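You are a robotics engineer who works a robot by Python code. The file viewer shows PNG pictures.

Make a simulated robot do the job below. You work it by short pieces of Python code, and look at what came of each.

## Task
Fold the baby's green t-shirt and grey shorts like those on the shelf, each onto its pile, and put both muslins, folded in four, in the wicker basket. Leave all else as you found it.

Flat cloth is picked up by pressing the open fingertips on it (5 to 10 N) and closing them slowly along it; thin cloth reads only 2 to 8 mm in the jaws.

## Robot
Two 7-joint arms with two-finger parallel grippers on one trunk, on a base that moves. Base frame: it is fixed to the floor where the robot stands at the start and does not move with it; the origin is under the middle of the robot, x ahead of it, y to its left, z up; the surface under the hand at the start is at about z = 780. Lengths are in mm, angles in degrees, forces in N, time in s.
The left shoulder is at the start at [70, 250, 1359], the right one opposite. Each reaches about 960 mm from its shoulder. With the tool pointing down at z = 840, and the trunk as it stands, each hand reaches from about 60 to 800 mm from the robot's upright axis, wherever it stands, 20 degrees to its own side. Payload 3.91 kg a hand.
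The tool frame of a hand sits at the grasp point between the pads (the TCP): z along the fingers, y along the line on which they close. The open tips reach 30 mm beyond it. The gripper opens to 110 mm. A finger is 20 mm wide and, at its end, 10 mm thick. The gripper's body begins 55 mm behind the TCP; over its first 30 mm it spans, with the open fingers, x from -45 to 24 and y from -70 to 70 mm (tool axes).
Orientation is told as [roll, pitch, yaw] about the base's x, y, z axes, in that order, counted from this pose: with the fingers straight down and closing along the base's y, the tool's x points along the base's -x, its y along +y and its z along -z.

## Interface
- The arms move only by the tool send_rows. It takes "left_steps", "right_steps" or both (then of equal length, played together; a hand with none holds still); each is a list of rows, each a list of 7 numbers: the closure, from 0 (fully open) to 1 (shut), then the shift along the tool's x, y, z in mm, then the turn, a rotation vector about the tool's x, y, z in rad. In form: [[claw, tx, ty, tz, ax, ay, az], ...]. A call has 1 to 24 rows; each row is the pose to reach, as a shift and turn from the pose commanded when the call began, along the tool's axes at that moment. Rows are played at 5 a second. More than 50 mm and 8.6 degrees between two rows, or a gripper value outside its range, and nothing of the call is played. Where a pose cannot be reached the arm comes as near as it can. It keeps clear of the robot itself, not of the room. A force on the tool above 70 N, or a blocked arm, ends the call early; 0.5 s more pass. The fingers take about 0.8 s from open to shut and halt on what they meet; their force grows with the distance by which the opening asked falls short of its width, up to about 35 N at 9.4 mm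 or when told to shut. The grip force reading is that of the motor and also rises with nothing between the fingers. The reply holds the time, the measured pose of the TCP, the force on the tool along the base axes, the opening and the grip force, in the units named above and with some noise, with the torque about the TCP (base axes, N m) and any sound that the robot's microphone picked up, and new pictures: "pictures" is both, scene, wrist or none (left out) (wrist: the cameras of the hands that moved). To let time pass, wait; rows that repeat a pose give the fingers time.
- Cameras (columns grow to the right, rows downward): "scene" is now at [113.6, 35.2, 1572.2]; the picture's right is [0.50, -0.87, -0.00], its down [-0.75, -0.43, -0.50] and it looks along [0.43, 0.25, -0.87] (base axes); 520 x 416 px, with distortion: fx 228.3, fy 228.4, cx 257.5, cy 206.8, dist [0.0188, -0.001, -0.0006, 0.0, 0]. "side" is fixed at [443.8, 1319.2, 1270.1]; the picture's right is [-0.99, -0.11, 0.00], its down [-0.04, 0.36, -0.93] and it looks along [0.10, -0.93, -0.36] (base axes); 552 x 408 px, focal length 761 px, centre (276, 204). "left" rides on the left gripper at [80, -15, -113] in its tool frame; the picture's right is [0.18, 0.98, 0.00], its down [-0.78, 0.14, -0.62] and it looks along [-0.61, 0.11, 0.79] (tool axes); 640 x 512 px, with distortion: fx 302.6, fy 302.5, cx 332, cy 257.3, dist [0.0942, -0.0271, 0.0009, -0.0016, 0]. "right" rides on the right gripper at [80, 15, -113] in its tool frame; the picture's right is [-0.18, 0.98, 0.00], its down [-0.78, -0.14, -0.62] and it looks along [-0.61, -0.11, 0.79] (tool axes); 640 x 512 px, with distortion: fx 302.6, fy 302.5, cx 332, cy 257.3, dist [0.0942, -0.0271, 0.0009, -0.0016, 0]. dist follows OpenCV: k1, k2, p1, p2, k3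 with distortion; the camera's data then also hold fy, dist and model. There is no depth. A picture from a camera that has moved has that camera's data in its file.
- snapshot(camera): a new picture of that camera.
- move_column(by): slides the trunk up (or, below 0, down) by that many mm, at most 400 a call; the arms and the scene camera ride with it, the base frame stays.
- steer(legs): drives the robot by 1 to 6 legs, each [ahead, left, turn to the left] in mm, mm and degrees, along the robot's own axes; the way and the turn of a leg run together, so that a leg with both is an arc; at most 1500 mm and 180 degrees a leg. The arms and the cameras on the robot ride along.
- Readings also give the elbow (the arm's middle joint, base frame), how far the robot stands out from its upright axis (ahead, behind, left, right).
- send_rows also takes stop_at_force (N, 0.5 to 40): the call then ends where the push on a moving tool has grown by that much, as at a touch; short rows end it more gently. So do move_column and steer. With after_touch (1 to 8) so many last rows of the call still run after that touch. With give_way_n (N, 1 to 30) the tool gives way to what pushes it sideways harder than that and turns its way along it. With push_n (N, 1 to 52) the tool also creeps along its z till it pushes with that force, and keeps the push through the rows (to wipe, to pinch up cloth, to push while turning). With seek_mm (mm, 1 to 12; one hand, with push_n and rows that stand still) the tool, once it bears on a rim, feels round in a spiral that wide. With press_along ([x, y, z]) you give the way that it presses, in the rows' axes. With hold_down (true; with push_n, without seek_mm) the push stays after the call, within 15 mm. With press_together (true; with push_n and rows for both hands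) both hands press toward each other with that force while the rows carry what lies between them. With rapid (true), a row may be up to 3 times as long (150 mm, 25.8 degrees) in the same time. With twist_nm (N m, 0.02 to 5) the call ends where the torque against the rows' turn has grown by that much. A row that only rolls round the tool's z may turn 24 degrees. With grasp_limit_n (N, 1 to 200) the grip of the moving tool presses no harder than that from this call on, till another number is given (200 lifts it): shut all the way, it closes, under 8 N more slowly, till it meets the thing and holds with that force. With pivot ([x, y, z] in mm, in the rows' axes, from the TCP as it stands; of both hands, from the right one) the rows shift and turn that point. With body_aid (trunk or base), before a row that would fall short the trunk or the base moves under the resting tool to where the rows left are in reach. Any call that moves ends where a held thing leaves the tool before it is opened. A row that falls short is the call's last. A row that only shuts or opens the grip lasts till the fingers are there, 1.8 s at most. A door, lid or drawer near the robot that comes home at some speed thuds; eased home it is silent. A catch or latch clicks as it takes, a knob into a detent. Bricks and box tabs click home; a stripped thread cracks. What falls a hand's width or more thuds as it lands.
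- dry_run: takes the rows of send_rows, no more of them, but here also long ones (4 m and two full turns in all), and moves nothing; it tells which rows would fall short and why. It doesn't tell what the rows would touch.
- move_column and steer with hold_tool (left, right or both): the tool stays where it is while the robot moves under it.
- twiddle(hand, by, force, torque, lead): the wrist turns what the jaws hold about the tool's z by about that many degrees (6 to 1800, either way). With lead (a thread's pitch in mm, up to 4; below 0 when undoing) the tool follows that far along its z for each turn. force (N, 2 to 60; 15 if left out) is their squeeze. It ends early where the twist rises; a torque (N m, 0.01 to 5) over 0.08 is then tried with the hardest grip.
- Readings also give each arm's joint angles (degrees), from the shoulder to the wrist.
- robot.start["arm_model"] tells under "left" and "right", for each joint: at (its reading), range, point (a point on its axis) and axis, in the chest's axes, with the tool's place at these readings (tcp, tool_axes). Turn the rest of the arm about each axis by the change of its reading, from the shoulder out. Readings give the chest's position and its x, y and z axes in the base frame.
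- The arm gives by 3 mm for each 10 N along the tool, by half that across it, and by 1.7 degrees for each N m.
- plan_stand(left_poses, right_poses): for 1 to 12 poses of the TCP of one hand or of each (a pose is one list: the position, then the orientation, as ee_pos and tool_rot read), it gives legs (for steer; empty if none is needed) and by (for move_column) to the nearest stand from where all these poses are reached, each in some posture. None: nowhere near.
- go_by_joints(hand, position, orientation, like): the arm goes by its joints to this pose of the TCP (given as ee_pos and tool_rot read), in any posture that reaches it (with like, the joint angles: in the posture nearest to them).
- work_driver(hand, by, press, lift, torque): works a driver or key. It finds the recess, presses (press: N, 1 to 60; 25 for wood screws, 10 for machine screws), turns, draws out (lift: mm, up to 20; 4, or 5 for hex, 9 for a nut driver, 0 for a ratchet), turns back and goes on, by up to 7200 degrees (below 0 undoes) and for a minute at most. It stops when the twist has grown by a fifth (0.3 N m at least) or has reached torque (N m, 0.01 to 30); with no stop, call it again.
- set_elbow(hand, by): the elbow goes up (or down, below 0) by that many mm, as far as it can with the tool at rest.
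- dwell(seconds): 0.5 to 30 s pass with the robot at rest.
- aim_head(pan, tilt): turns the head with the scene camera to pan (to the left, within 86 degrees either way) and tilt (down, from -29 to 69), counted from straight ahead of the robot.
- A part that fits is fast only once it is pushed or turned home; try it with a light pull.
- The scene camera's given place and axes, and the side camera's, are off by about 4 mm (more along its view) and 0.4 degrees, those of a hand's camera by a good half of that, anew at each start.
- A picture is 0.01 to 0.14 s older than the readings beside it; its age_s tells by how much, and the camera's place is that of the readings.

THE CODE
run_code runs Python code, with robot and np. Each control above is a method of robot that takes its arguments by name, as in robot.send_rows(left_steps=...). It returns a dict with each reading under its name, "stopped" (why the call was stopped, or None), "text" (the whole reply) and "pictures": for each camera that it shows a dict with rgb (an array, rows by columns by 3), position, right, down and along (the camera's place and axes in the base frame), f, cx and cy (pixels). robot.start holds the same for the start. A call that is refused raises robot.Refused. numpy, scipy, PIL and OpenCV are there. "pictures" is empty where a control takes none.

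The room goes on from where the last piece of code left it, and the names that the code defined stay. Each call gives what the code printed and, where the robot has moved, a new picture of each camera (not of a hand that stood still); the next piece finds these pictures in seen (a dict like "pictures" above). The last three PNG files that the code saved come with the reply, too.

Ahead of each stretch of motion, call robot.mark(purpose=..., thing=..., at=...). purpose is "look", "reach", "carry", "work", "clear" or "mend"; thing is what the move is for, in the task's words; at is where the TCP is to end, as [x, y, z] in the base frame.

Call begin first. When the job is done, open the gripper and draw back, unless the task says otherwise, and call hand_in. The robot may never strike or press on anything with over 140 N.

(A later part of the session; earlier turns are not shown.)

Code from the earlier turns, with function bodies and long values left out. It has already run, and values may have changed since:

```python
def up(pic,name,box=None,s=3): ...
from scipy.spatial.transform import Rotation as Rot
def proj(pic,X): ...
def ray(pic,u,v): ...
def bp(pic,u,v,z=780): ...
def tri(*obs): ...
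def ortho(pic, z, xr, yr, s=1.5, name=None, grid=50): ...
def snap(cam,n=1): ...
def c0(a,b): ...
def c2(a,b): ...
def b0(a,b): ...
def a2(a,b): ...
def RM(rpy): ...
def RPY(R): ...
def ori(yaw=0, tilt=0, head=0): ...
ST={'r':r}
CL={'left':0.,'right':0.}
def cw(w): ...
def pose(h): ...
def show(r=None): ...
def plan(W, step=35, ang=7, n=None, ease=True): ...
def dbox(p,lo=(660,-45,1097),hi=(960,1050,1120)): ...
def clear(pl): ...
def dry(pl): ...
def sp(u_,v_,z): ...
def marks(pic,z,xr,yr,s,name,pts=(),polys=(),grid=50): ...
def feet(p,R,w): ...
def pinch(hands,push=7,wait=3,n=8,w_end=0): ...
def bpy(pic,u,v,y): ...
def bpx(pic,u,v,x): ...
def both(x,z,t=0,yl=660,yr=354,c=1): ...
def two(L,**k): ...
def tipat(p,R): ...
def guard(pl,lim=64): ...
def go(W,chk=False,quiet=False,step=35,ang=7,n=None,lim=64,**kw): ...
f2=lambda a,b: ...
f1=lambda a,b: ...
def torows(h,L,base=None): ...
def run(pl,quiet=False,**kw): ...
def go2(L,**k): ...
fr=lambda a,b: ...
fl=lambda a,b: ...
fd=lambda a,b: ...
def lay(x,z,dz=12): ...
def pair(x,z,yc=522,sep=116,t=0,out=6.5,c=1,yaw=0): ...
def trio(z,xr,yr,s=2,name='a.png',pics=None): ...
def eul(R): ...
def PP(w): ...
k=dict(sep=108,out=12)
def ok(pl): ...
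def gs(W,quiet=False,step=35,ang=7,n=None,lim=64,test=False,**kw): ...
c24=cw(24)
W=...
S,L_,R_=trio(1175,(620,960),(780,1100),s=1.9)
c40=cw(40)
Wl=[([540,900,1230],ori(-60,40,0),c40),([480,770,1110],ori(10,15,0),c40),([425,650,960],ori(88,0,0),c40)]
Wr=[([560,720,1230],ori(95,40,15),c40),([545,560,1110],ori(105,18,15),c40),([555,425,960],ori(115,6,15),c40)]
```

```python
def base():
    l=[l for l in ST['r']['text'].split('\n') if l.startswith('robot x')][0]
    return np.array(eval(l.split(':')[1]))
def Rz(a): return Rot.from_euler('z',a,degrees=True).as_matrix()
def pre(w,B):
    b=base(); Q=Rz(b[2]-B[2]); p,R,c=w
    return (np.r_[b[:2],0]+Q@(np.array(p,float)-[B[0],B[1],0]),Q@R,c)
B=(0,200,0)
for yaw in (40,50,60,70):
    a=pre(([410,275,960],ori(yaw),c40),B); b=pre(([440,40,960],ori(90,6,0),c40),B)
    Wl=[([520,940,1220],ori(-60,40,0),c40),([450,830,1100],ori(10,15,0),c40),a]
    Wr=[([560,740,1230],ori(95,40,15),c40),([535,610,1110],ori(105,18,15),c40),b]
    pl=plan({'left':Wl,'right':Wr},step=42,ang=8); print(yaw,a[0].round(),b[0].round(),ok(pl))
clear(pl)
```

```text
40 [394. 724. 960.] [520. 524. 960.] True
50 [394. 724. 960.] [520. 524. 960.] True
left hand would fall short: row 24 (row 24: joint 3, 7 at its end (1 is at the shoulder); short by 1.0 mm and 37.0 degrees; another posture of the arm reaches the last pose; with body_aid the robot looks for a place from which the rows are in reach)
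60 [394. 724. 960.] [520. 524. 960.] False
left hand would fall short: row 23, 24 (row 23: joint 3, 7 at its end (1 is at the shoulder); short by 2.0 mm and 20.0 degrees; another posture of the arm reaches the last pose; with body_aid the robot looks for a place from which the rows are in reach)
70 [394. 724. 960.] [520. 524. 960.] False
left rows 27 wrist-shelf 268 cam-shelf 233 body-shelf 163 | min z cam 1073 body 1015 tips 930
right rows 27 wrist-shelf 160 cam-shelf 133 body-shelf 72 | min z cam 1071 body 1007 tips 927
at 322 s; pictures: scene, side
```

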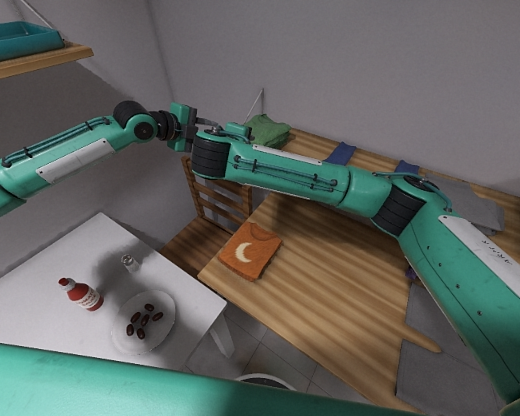

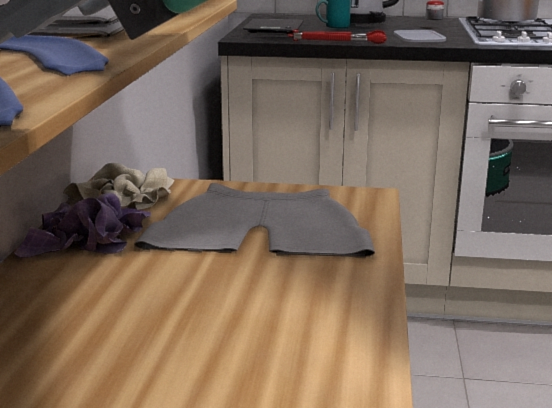

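```python
robot.mark(purpose="reach",thing="grey shorts",at=[420,262,822])
a=pre(([400,330,1040],ori(0),c40),B); b=pre(([440,20,1040],ori(90,6,0),c40),B)
Wl=[([500,930,1200],ori(-55,35,0),c40),a]
Wr=[([550,700,1210],ori(100,35,15),c40),b]
gs({'left':Wl,'right':Wr},step=42,ang=8)
S=snap('scene',4); up(S,'b.png',(180,60,360,200),5)
b0=base(); d=Rz(-12.5)@np.r_[B[0]-b0[0],B[1]-b0[1],0]/0.992; print(d)
r=robot.steer(legs=[[float(d[0]),float(d[1]),-25]]); ST['r']=r; show(); print(base())
S,L_,R_=trio(783,(340,820),(-60,340),s=1.5)
```

```text
left rows 18 wrist-shelf 318 cam-shelf 232 body-shelf 173 | min z cam 1153 body 1095 tips 1010
right rows 18 wrist-shelf 185 cam-shelf 126 body-shelf 63 | min z cam 1151 body 1087 tips 1007
t 327.1 stopped: None chest z 1360.4
  left [362.7, 768.7, 1040.4] [0.0, -0.1, 25.2] F [0.4, 0.2, -0.3] w 38.4 g 0.1 elb [149.0, 1064.0, 1159.0] J [51.0, 38.0, -71.0, 129.0, 62.0, -103.0, 83.0]
  right [527.6, 504.5, 1039.5] [-6.1, -0.2, 114.8] F [-0.1, 0.3, -0.1] w 39.5 g 0.0 elb [575.9, 131.1, 1255.0] J [67.0, 50.0, -88.0, 129.0, 63.0, -86.0, -11.0]
  > left joints allow a turn about the tool's z of: [260.0, -90.0]
  > right joints allow a turn about the tool's z of: [200.0, -170.0]
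[-114.86924155 -267.56890685    0.        ]
t 329.6 stopped: None chest z 1360.3
  left [396.9, 329.7, 1040.6] [0.1, -0.1, 0.3] F [0.6, -0.4, 0.3] w 38.4 g 0.1 elb [327.8, 687.9, 1160.1] J [51.0, 38.0, -71.0, 129.0, 62.0, -103.0, 83.0]
  right [435.1, 20.6, 1039.9] [-5.9, -0.4, 89.9] F [-0.1, 0.3, 0.0] w 39.5 g 0.0 elb [322.0, -338.0, 1255.1] J [67.0, 50.0, -88.0, 128.0, 63.0, -86.0, -11.0]
[  1.8 201.4  -0.3]
at 330 s; pictures: scene, right, left, side, b.png, a.png
```

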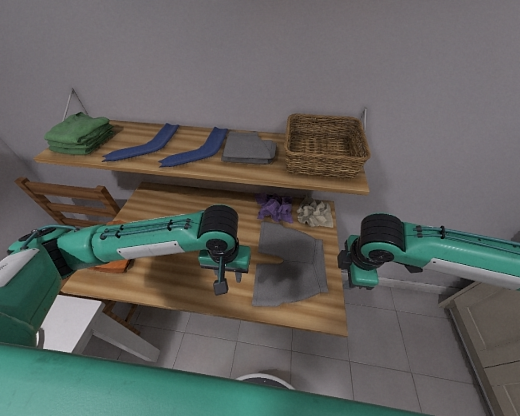

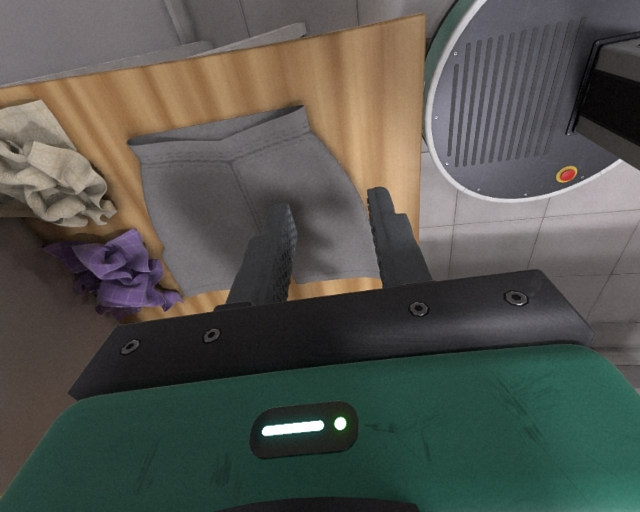

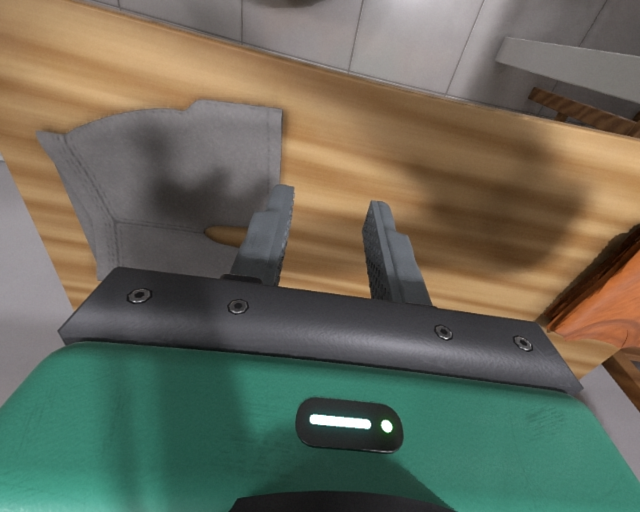

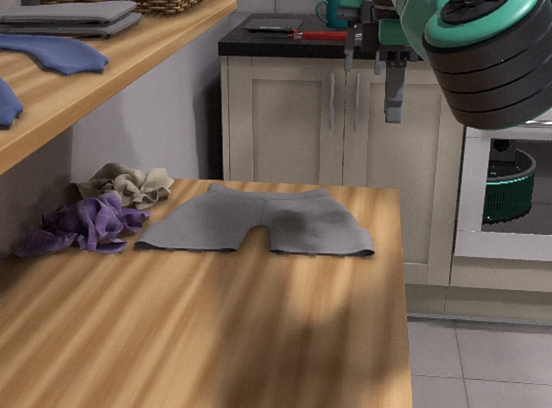

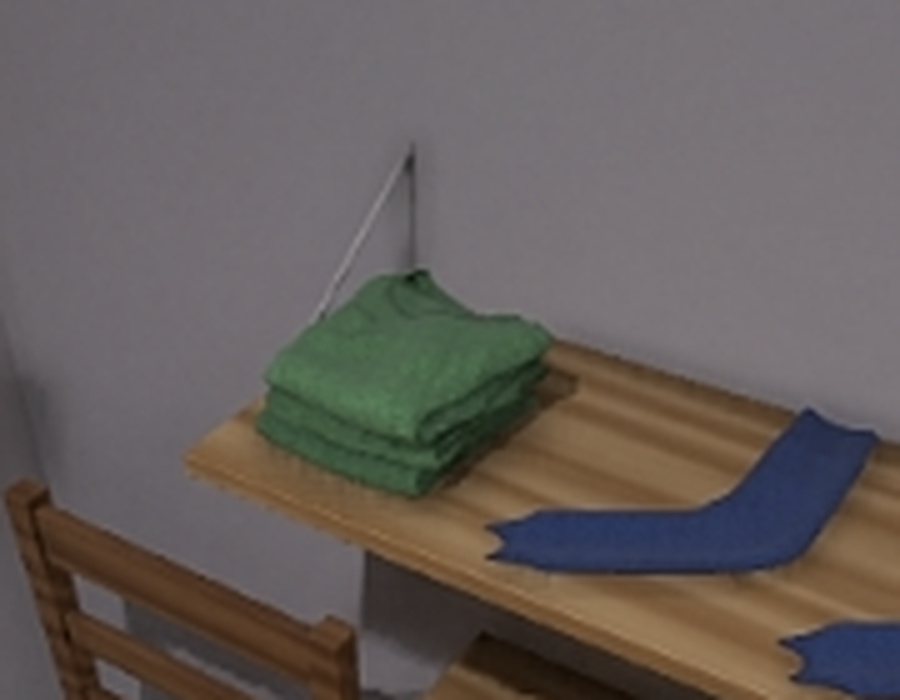

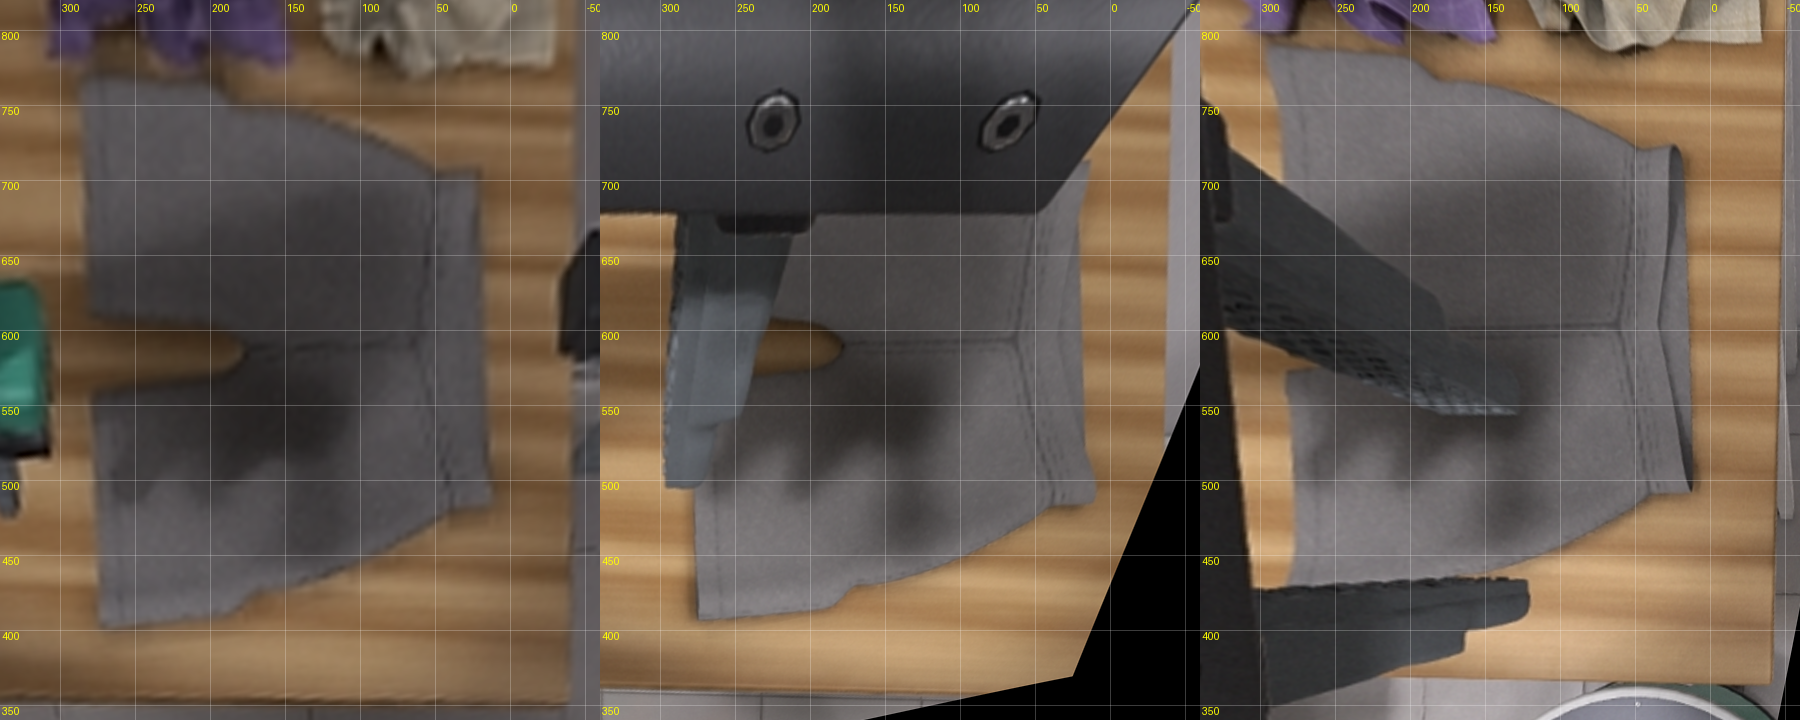

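```python
robot.mark(purpose="reach",thing="grey shorts",at=[422,253,814])
RC=ori(70); RA=ori(92)
Wl=[([415,275,900],ori(58),c40),([422,253,840],RC,c40),([422,253,823],RC,c40)]
Wr=[([490,28,900],RA,c40),([506,30,840],RA,cw(38)),([506,30,823],RA,cw(38))]
gs({'left':Wl,'right':Wr},step=30,ang=8)
L_=snap('left',2); R_=snap('right',2)
marks(L_,785,(370,490),(200,320),5,'a.png',polys=[[q[:2] for q in f] for f in feet(*pose('left'),39)],grid=20)
marks(R_,785,(450,570),(-30,90),5,'b.png',polys=[[q[:2] for q in f] for f in feet(*pose('right'),37)],grid=20)
```

```text
left rows 11 wrist-shelf 243 cam-shelf 286 body-shelf 173 | min z cam 936 body 878 tips 793
right rows 11 wrist-shelf 164 cam-shelf 201 body-shelf 121 | min z cam 936 body 878 tips 793
t 332.9 stopped: None chest z 1359.9
  left [422.2, 253.8, 823.0] [0.1, 0.0, 70.1] F [0.2, -0.2, -0.2] w 38.4 g 0.1 elb [263.9, 589.9, 1036.0] J [30.0, 22.0, -70.0, 99.0, 35.0, -89.0, 137.0]
  right [507.2, 31.9, 822.6] [0.1, 0.2, 92.0] F [0.4, 0.0, 0.1] w 39.5 g 0.0 elb [341.0, -265.2, 1162.9] J [54.0, 36.0, -94.0, 93.0, 58.0, -68.0, -28.0]
  > left joints allow a turn about the tool's z of: [350.0, -80.0]
  > right joints allow a turn about the tool's z of: [260.0, -150.0]
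at 333 s; pictures: scene, right, left, side, a.png, b.png
```

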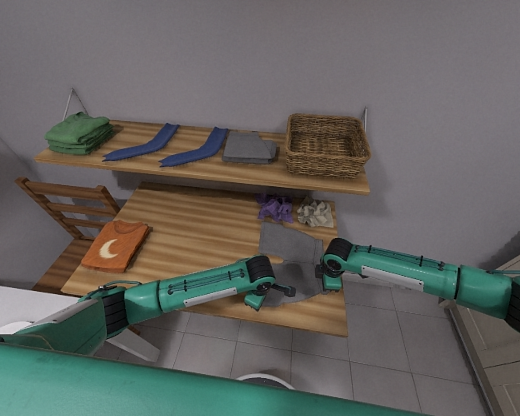

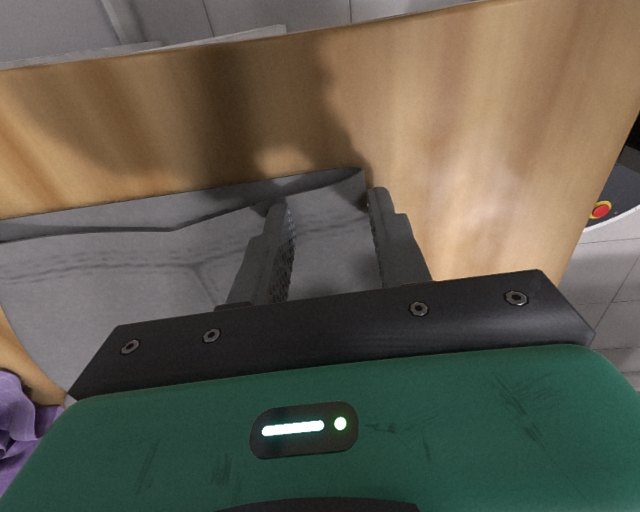

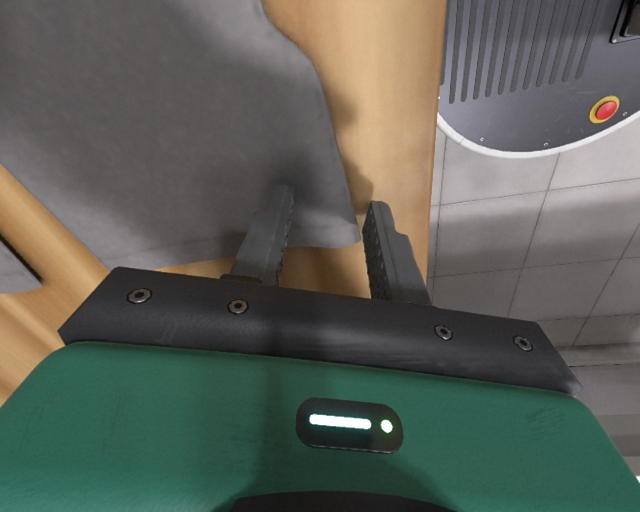

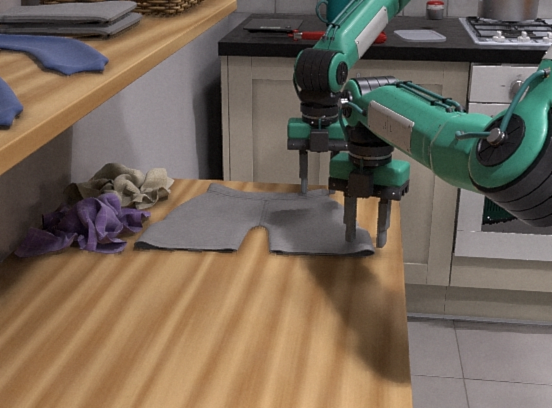

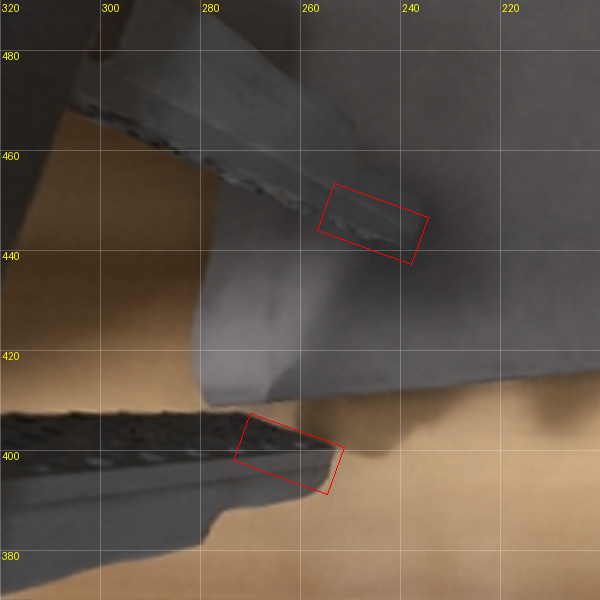

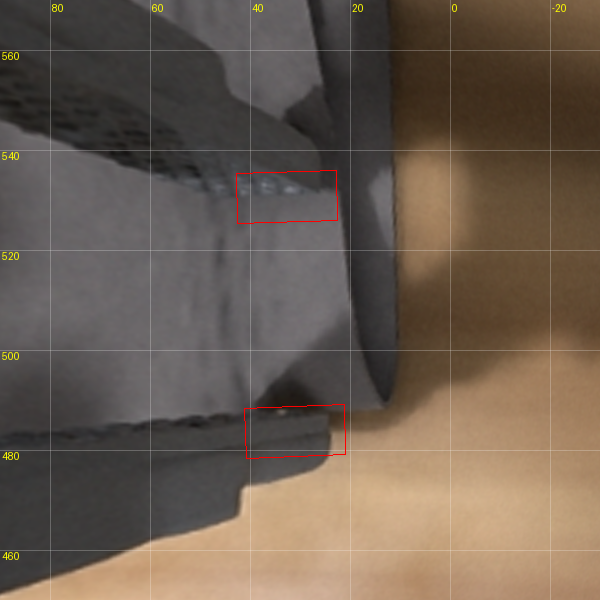

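```python
def pinch2(sh,push=7,wait=3,n=8):
    pl={}
    for h,d in sh.items():
        p,R=pose(h); c0=CL[h]; p=p+np.array(d,float)
        pl[h]=[(p,R,c0)]*wait+[(p,R,c) for c in np.linspace(c0,1,n+1)[1:]]+[(p,R,1)]
    return run(pl,push_n=push)
pinch2({'left':[0,2,0],'right':[-4,-3,0]})
D=snap('side',4); up(D,'b.png',(120,120,440,320),3)
```

```text
t 346.4 stopped: None chest z 1360.2
  left [423.0, 254.8, 812.1] [-0.4, 0.0, 69.8] F [1.6, -2.4, 8.8] w 4.2 g 35.1 elb [260.1, 589.2, 1033.0] J [29.0, 22.0, -70.0, 98.0, 34.0, -88.0, 136.0]
  right [503.9, 30.1, 816.0] [-0.1, -0.2, 92.1] F [0.9, 2.8, 6.5] w 4.6 g 34.9 elb [337.0, -266.0, 1160.0] J [53.0, 36.0, -94.0, 92.0, 57.0, -67.0, -28.0]
  > left joints allow a turn about the tool's z of: [350.0, -80.0]
  > right joints allow a turn about the tool's z of: [260.0, -150.0]
at 346 s; pictures: scene, right, left, side, b.png
```

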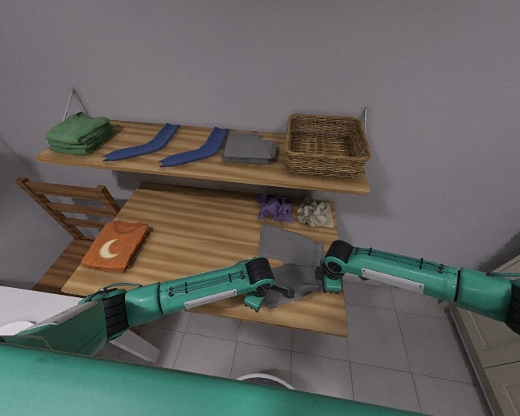

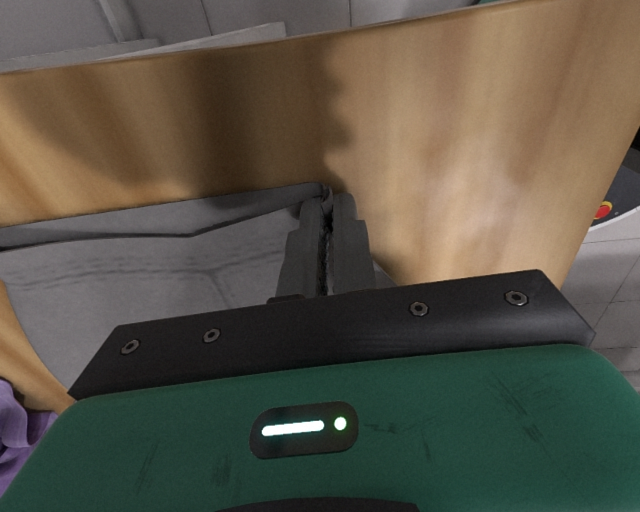

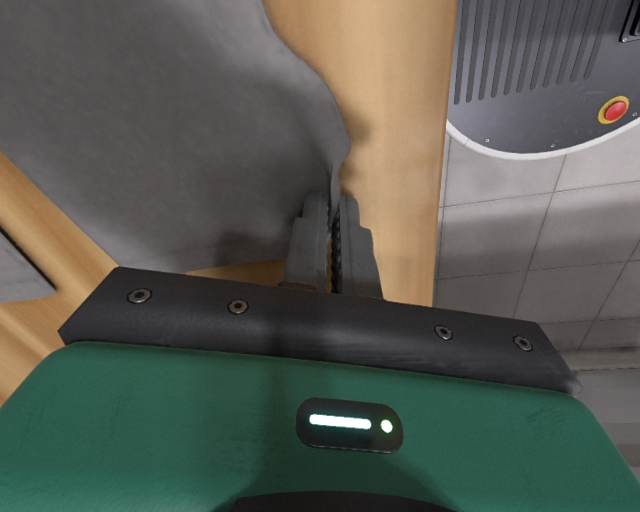

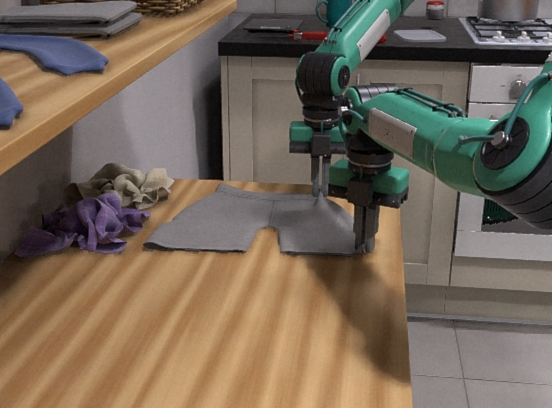

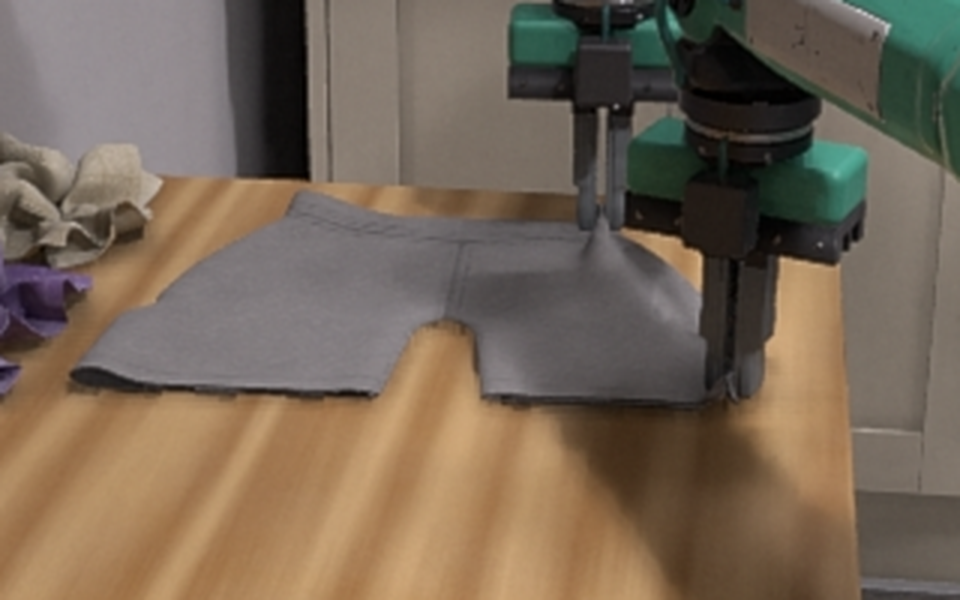

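```python
robot.mark(purpose="work",thing="grey shorts",at=[590,520,885])
def sh_pose(th,phi,lean,tx):
    # th: turn so far, phi: lift of the near leg about the seam
    t=np.radians(th*90/92); G=np.array([665-185*np.sin(t),150+145*(1-np.cos(t)),0]); hu=92-th
    u=Rz(hu)@[1,0,0]; v=Rz(hu+90)@[1,0,0]; O=G-135*u+85*v; out=[]
    for (uu,vv,yaw,f) in ((248.5,153.4,70,1),(20.8,80.3,92,1)):
        R=ori(0,tx*f,0)@RM([0,0,0]).T@ori(yaw-th,lean,hu-90)
        p=O+uu*u+vv*np.cos(np.radians(phi))*v+[0,0,785+vv*np.sin(np.radians(phi))]
        out.append((tipat(p,R),R,1))
    return tuple(out)
W=[sh_pose(3,14,5,0),sh_pose(10,25,12,0)]+[sh_pose(th,28,15,10*th/92) for th in (22,35,50,65,80,92)]
print([ (a[0].round().tolist(),b[0].round().tolist()) for a,b in W])
gs(W,step=30,ang=6)
D=snap('side',4); up(D,'b.png',(120,120,552,408),2.5)
S,L_,R_=trio(783,(300,700),(150,620),s=1.3)
```

```text
[([421.0, 268.0, 852.0], [488.0, 39.0, 834.0]), ([421.0, 297.0, 879.0], [455.0, 62.0, 848.0]), ([420.0, 345.0, 886.0], [403.0, 109.0, 851.0]), ([429.0, 395.0, 885.0], [360.0, 168.0, 851.0]), ([454.0, 445.0, 885.0], [328.0, 245.0, 851.0]), ([493.0, 485.0, 885.0], [320.0, 324.0, 851.0]), ([543.0, 512.0, 885.0], [334.0, 402.0, 851.0]), ([588.0, 523.0, 886.0], [361.0, 459.0, 851.0])]
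left rows 19 wrist-shelf 108 cam-shelf 208 body-shelf 100 | min z cam 941 body 881 tips 798
right rows 19 wrist-shelf 187 cam-shelf 240 body-shelf 177 | min z cam 936 body 876 tips 793
right hand would fall short: row 17, 18, 19 (row 17: the arm would meet the robot's body; short by 20.0 mm and 4.0 degrees; no clear posture reaches the last pose from here; it does with the base -71.0 mm ahead and 71.0 to the left and the trunk moved by -150.0; with body_aid the robot looks for a place from which the rows are in reach)
Traceback (most recent call last):
  File "code92", line 13, in <module>
    gs(W,step=30,ang=6)
    ~~^^^^^^^^^^^^^^^^^
  File "code80", line 12, in gs
    assert ok(pl),'not in reach'
           ~~^^^^
AssertionError: not in reach
at 346 s; pictures: scene, side
```

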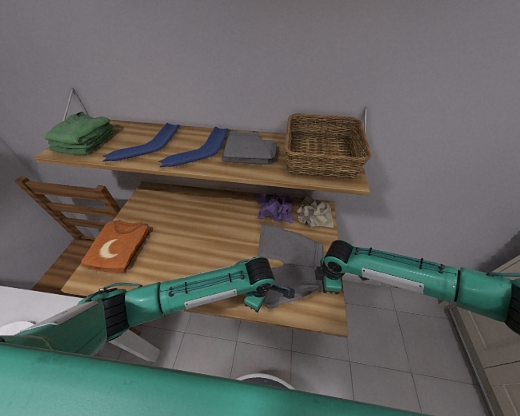

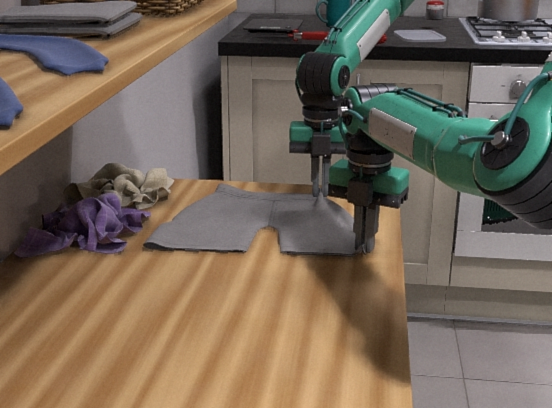

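```python
def sh_pose(th,phi,lean,tx,ry=145,fr=0):
    t=np.radians(th*90/92); G=np.array([665-185*np.sin(t),150+ry*(1-np.cos(t)),0]); hu=92-th
    u=Rz(hu)@[1,0,0]; v=Rz(hu+90)@[1,0,0]; O=G-135*u+85*v; out=[]
    for (uu,vv,yaw,f,g) in ((248.5,153.4,70,1,1),(20.8,80.3,92,0,fr)):
        R=ori(0,tx*f,0)@RM([0,0,0]).T@ori(yaw-th,lean*g,hu-90)
        p=O+uu*u+vv*np.cos(np.radians(phi))*v+[0,0,785+vv*np.sin(np.radians(phi))]
        out.append((tipat(p,R),R,1))
    return tuple(out)
for ry,fr in ((145,0),(145,-0.6),(125,0),(125,-0.6),(105,0)):
    W=[sh_pose(3,14,5,0,ry,fr),sh_pose(10,25,12,0,ry,fr)]+[sh_pose(th,28,15,10*th/92,ry,fr) for th in (22,35,50,65,80,92)]
    pl=plan({'left':[a for a,b in W],'right':[b for a,b in W]},step=30,ang=6); print(ry,fr,ok(pl))
```

```text
145 0 True
145 -0.6 True
125 0 True
125 -0.6 True
105 0 True
at 346 s; pictures: scene, side
```

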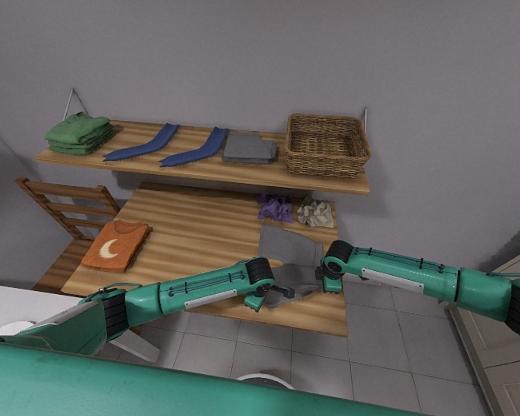

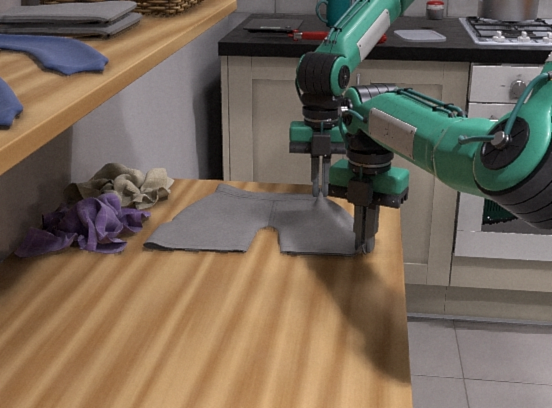

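```python
ry,fr=135,0
W=[sh_pose(3,14,5,0,ry,fr),sh_pose(10,25,12,0,ry,fr)]+[sh_pose(th,28,15,10*th/92,ry,fr) for th in (22,35,50,65,80,92)]
gs(W,step=28,ang=6)
D=snap('side',4); up(D,'b.png',(120,120,552,408),2.5)
S,L_,R_=trio(783,(300,700),(150,620),s=1.3)
```

```text
left rows 20 wrist-shelf 108 cam-shelf 208 body-shelf 100 | min z cam 939 body 879 tips 796
right rows 20 wrist-shelf 180 cam-shelf 237 body-shelf 173 | min z cam 935 body 877 tips 793
t 351.4 stopped: None chest z 1360.7
  left [586.4, 516.3, 884.9] [-10.4, -14.3, -21.9] F [-3.5, -1.0, -0.9] w 4.0 g 34.7 elb [275.9, 765.0, 1209.9] J [53.0, 54.0, -81.0, 90.0, 74.0, -52.0, 13.0]
  right [366.4, 441.4, 852.6] [-0.4, -0.4, 0.3] F [4.2, 1.4, 0.2] w 4.0 g 34.8 elb [325.1, 73.0, 1074.9] J [42.0, -14.0, -89.0, 72.0, 41.0, -88.0, 86.0]
  > left joints allow a turn about the tool's z of: [180.0, -160.0]
  > right joints allow a turn about the tool's z of: [10.0, -270.0]
at 352 s; pictures: scene, right, left, side, b.png, a.png
```

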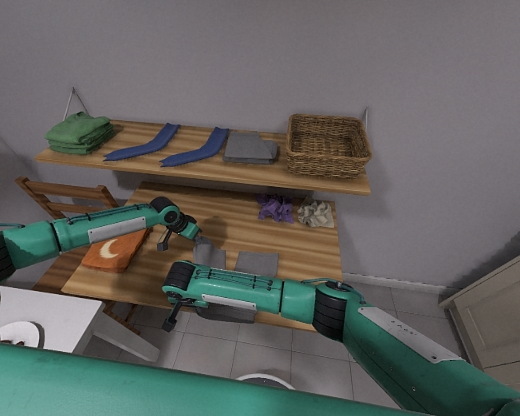

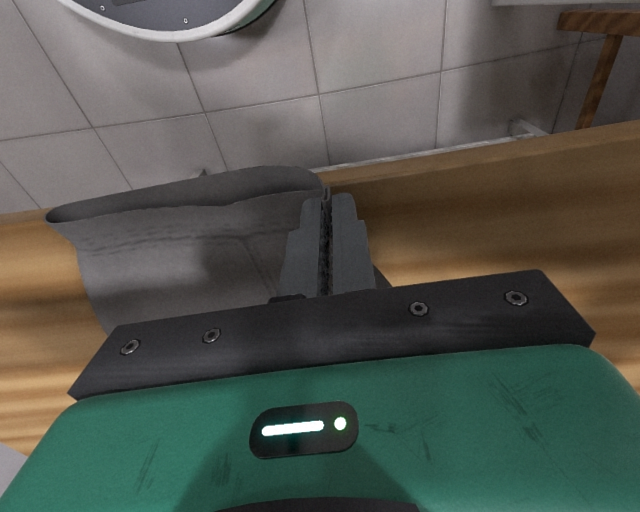

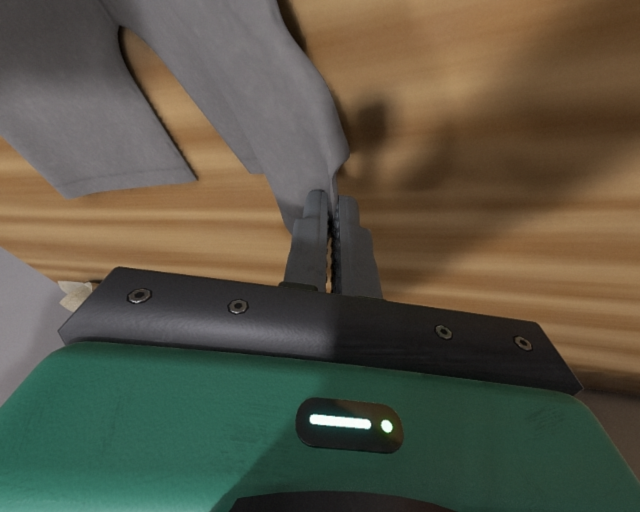

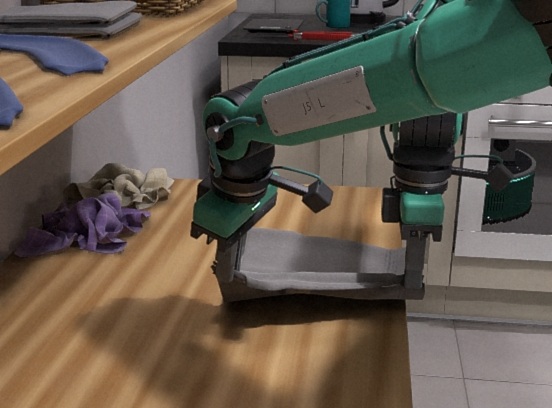

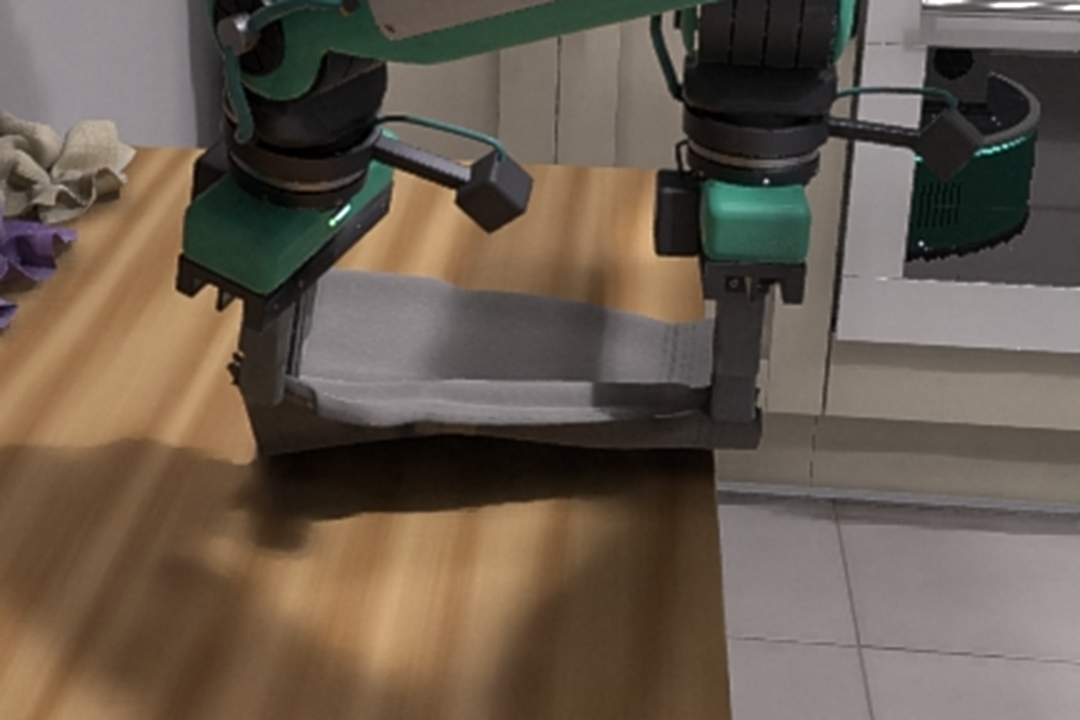

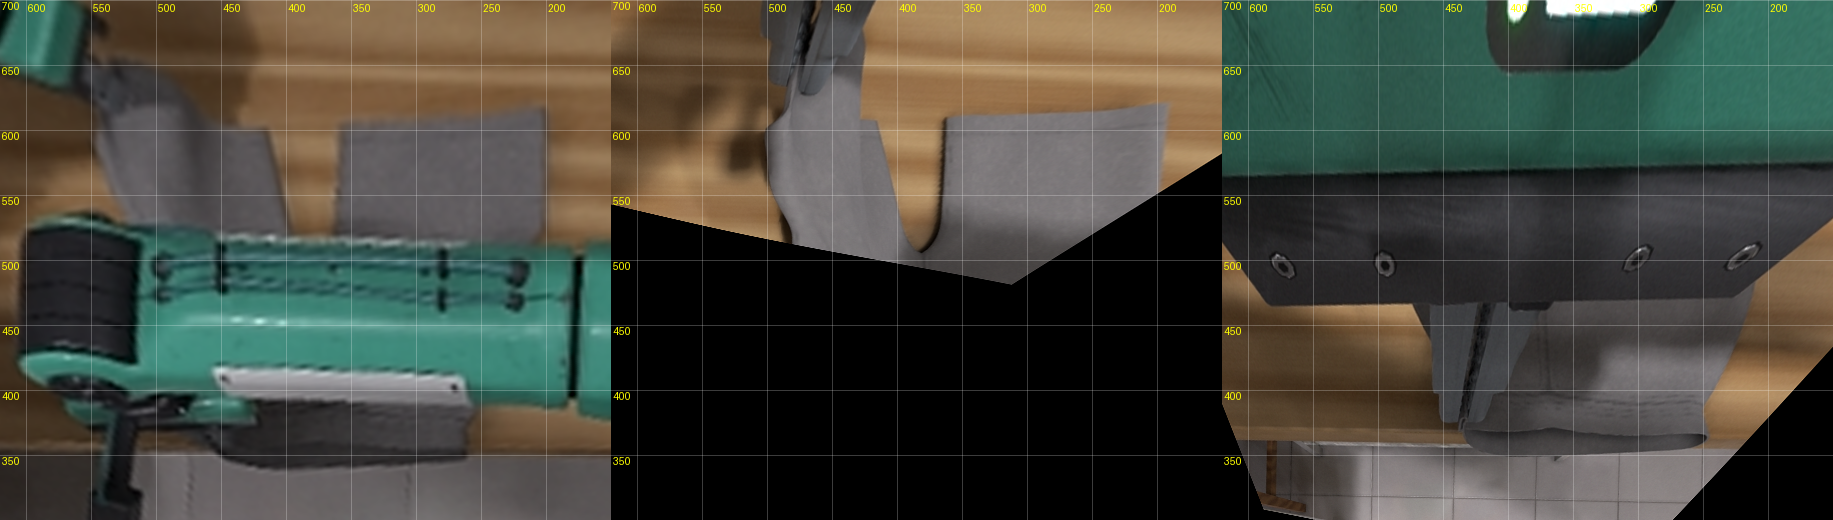

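```python
def OL(yaw,lean,tx=10): return ori(0,tx,0)@RM([0,0,0]).T@ori(yaw,lean,90)
def wp(p,R,c=1): return (tipat(p,R),R,c)
W=[(wp([590,468,908],OL(-12,-5,14)),wp([369,418,848],OL(0,2,0))),
   (wp([592,388,935],OL(0,8,16)),wp([370,369,862],OL(0,12,0))),
   (wp([594,305,900],OL(12,22,14)),wp([371,325,845],OL(0,24,0))),
   (wp([596,243,830],OL(20,32,10)),wp([372,294,812],OL(0,33,0))),
   (wp([597,228,806],OL(22,35,10)),wp([372,286,804],OL(0,35,0)))]
gs(W,step=26,ang=6)
D=snap('side',4); up(D,'b.png',(120,120,552,408),2.5)
S,L_,R_=trio(787,(300,700),(120,470),s=1.7)
```

```text
left rows 16 wrist-shelf 110 cam-shelf 189 body-shelf 58 | min z cam 885 body 834 tips 798
right rows 16 wrist-shelf 291 cam-shelf 381 body-shelf 256 | min z cam 930 body 833 tips 798
t 355.2 stopped: None chest z 1360.1
  left [593.5, 209.7, 829.8] [29.8, -21.9, 19.5] F [-4.7, 1.7, 0.3] w 4.0 g 35.5 elb [390.1, 398.1, 1124.1] J [54.0, -5.0, -92.0, 51.0, 36.0, -98.0, 91.0]
  right [371.1, 266.5, 828.3] [35.0, 0.2, -0.5] F [4.7, -2.3, -0.7] w 3.8 g 35.3 elb [262.9, -193.0, 1042.0] J [31.0, 24.0, -81.0, 101.0, 45.0, -50.0, 71.0]
  > left joints allow a turn about the tool's z of: [270.0, -100.0]
  > right joints allow a turn about the tool's z of: [150.0, -350.0]
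at 355 s; pictures: scene, right, left, side, b.png, a.png
```

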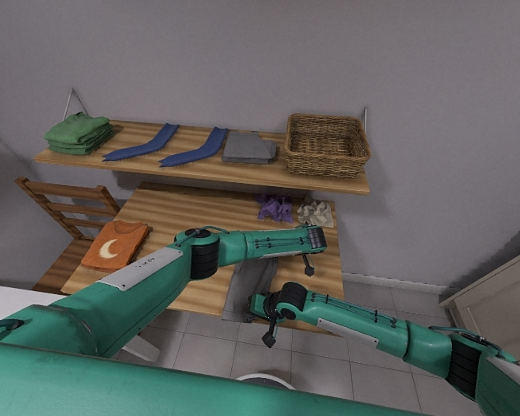

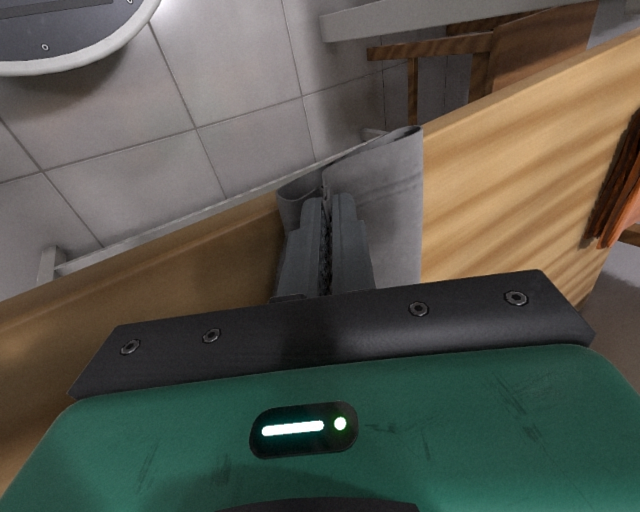

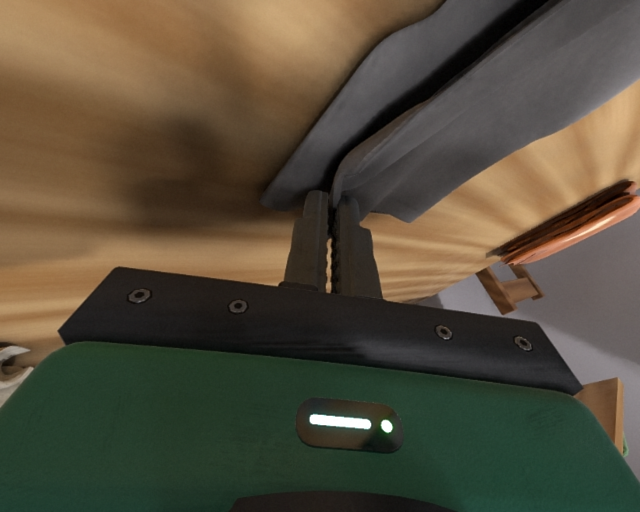

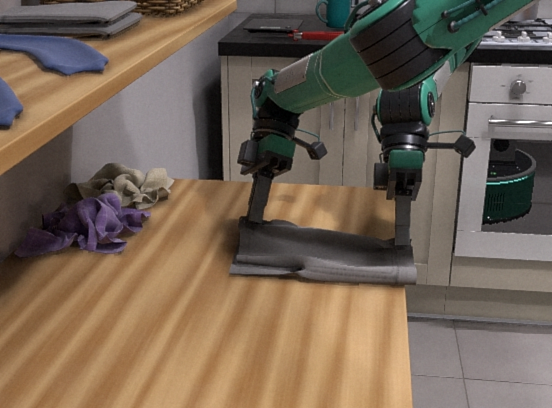

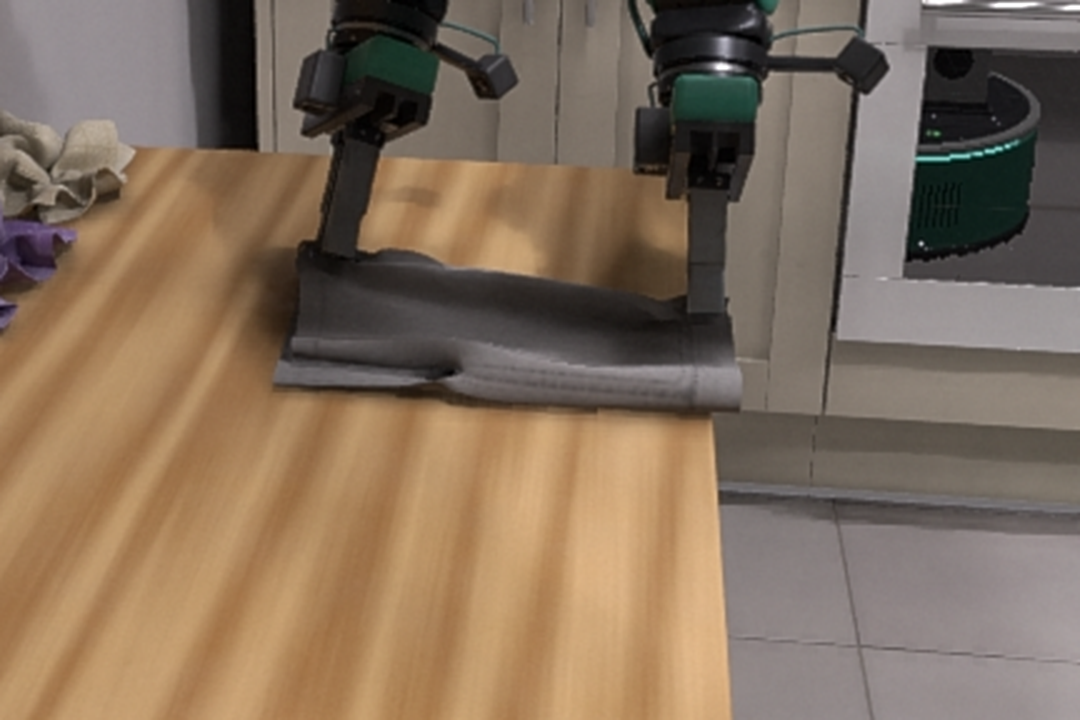

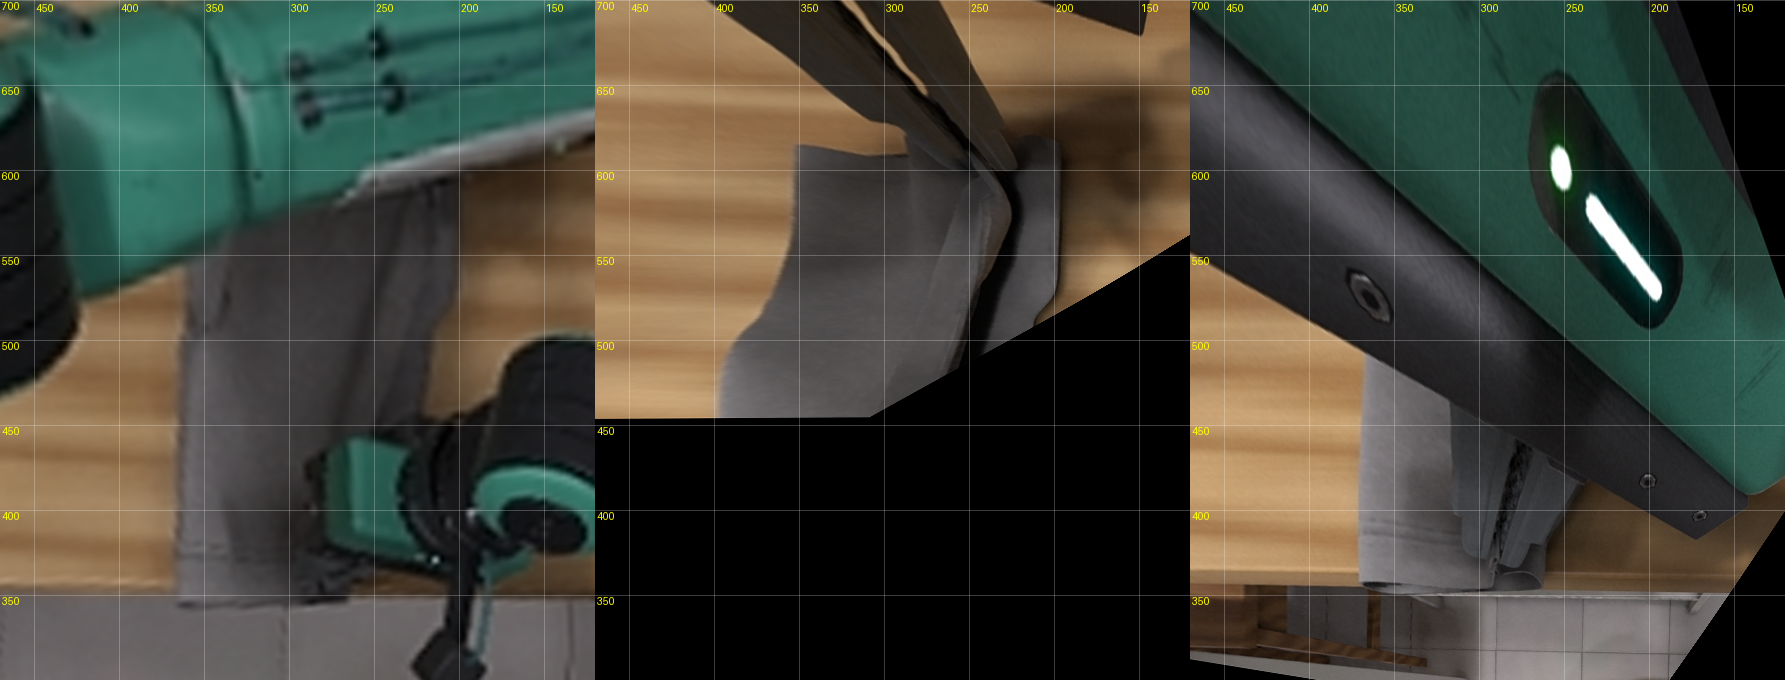

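```python
pL,RL=pose('left'); pR,RR=pose('right')
gs({'left':[(pL+[-5,0,-17],RL,1)],'right':[(pR+[1,0,-14],RR,1)]},step=5,stop_at_force=3)
```

```text
left rows 5 wrist-shelf 149 cam-shelf 260 body-shelf 146 | min z cam 867 body 816 tips 780
right rows 5 wrist-shelf 311 cam-shelf 406 body-shelf 277 | min z cam 916 body 819 tips 784
t 357.0 stopped: stopped in row 5 (right hand): the force on the tool changed by as much as was asked; the commanded pose now lies on the row's line, as far along as the tool got chest z 1360.1
  left [589.5, 207.9, 815.2] [29.9, -22.0, 19.4] F [-2.2, 1.3, 1.8] w 3.8 g 35.0 elb [383.8, 388.9, 1118.1] J [52.0, -6.0, -92.0, 48.0, 35.0, -96.0, 90.0]
  right [371.5, 265.3, 816.8] [35.2, 0.2, -0.5] F [1.9, -1.7, 0.6] w 3.8 g 35.5 elb [260.1, -192.1, 1040.0] J [30.0, 24.0, -81.0, 100.0, 45.0, -49.0, 70.0]
  > left joints allow a turn about the tool's z of: [270.0, -90.0]
  > right joints allow a turn about the tool's z of: [150.0, -350.0]
  > stopped in row 5 (right hand): the force on the tool changed by as much as was asked; the commanded pose now lies on the row's line, as far along as the tool got
at 357 s; pictures: scene, right, left, side
```

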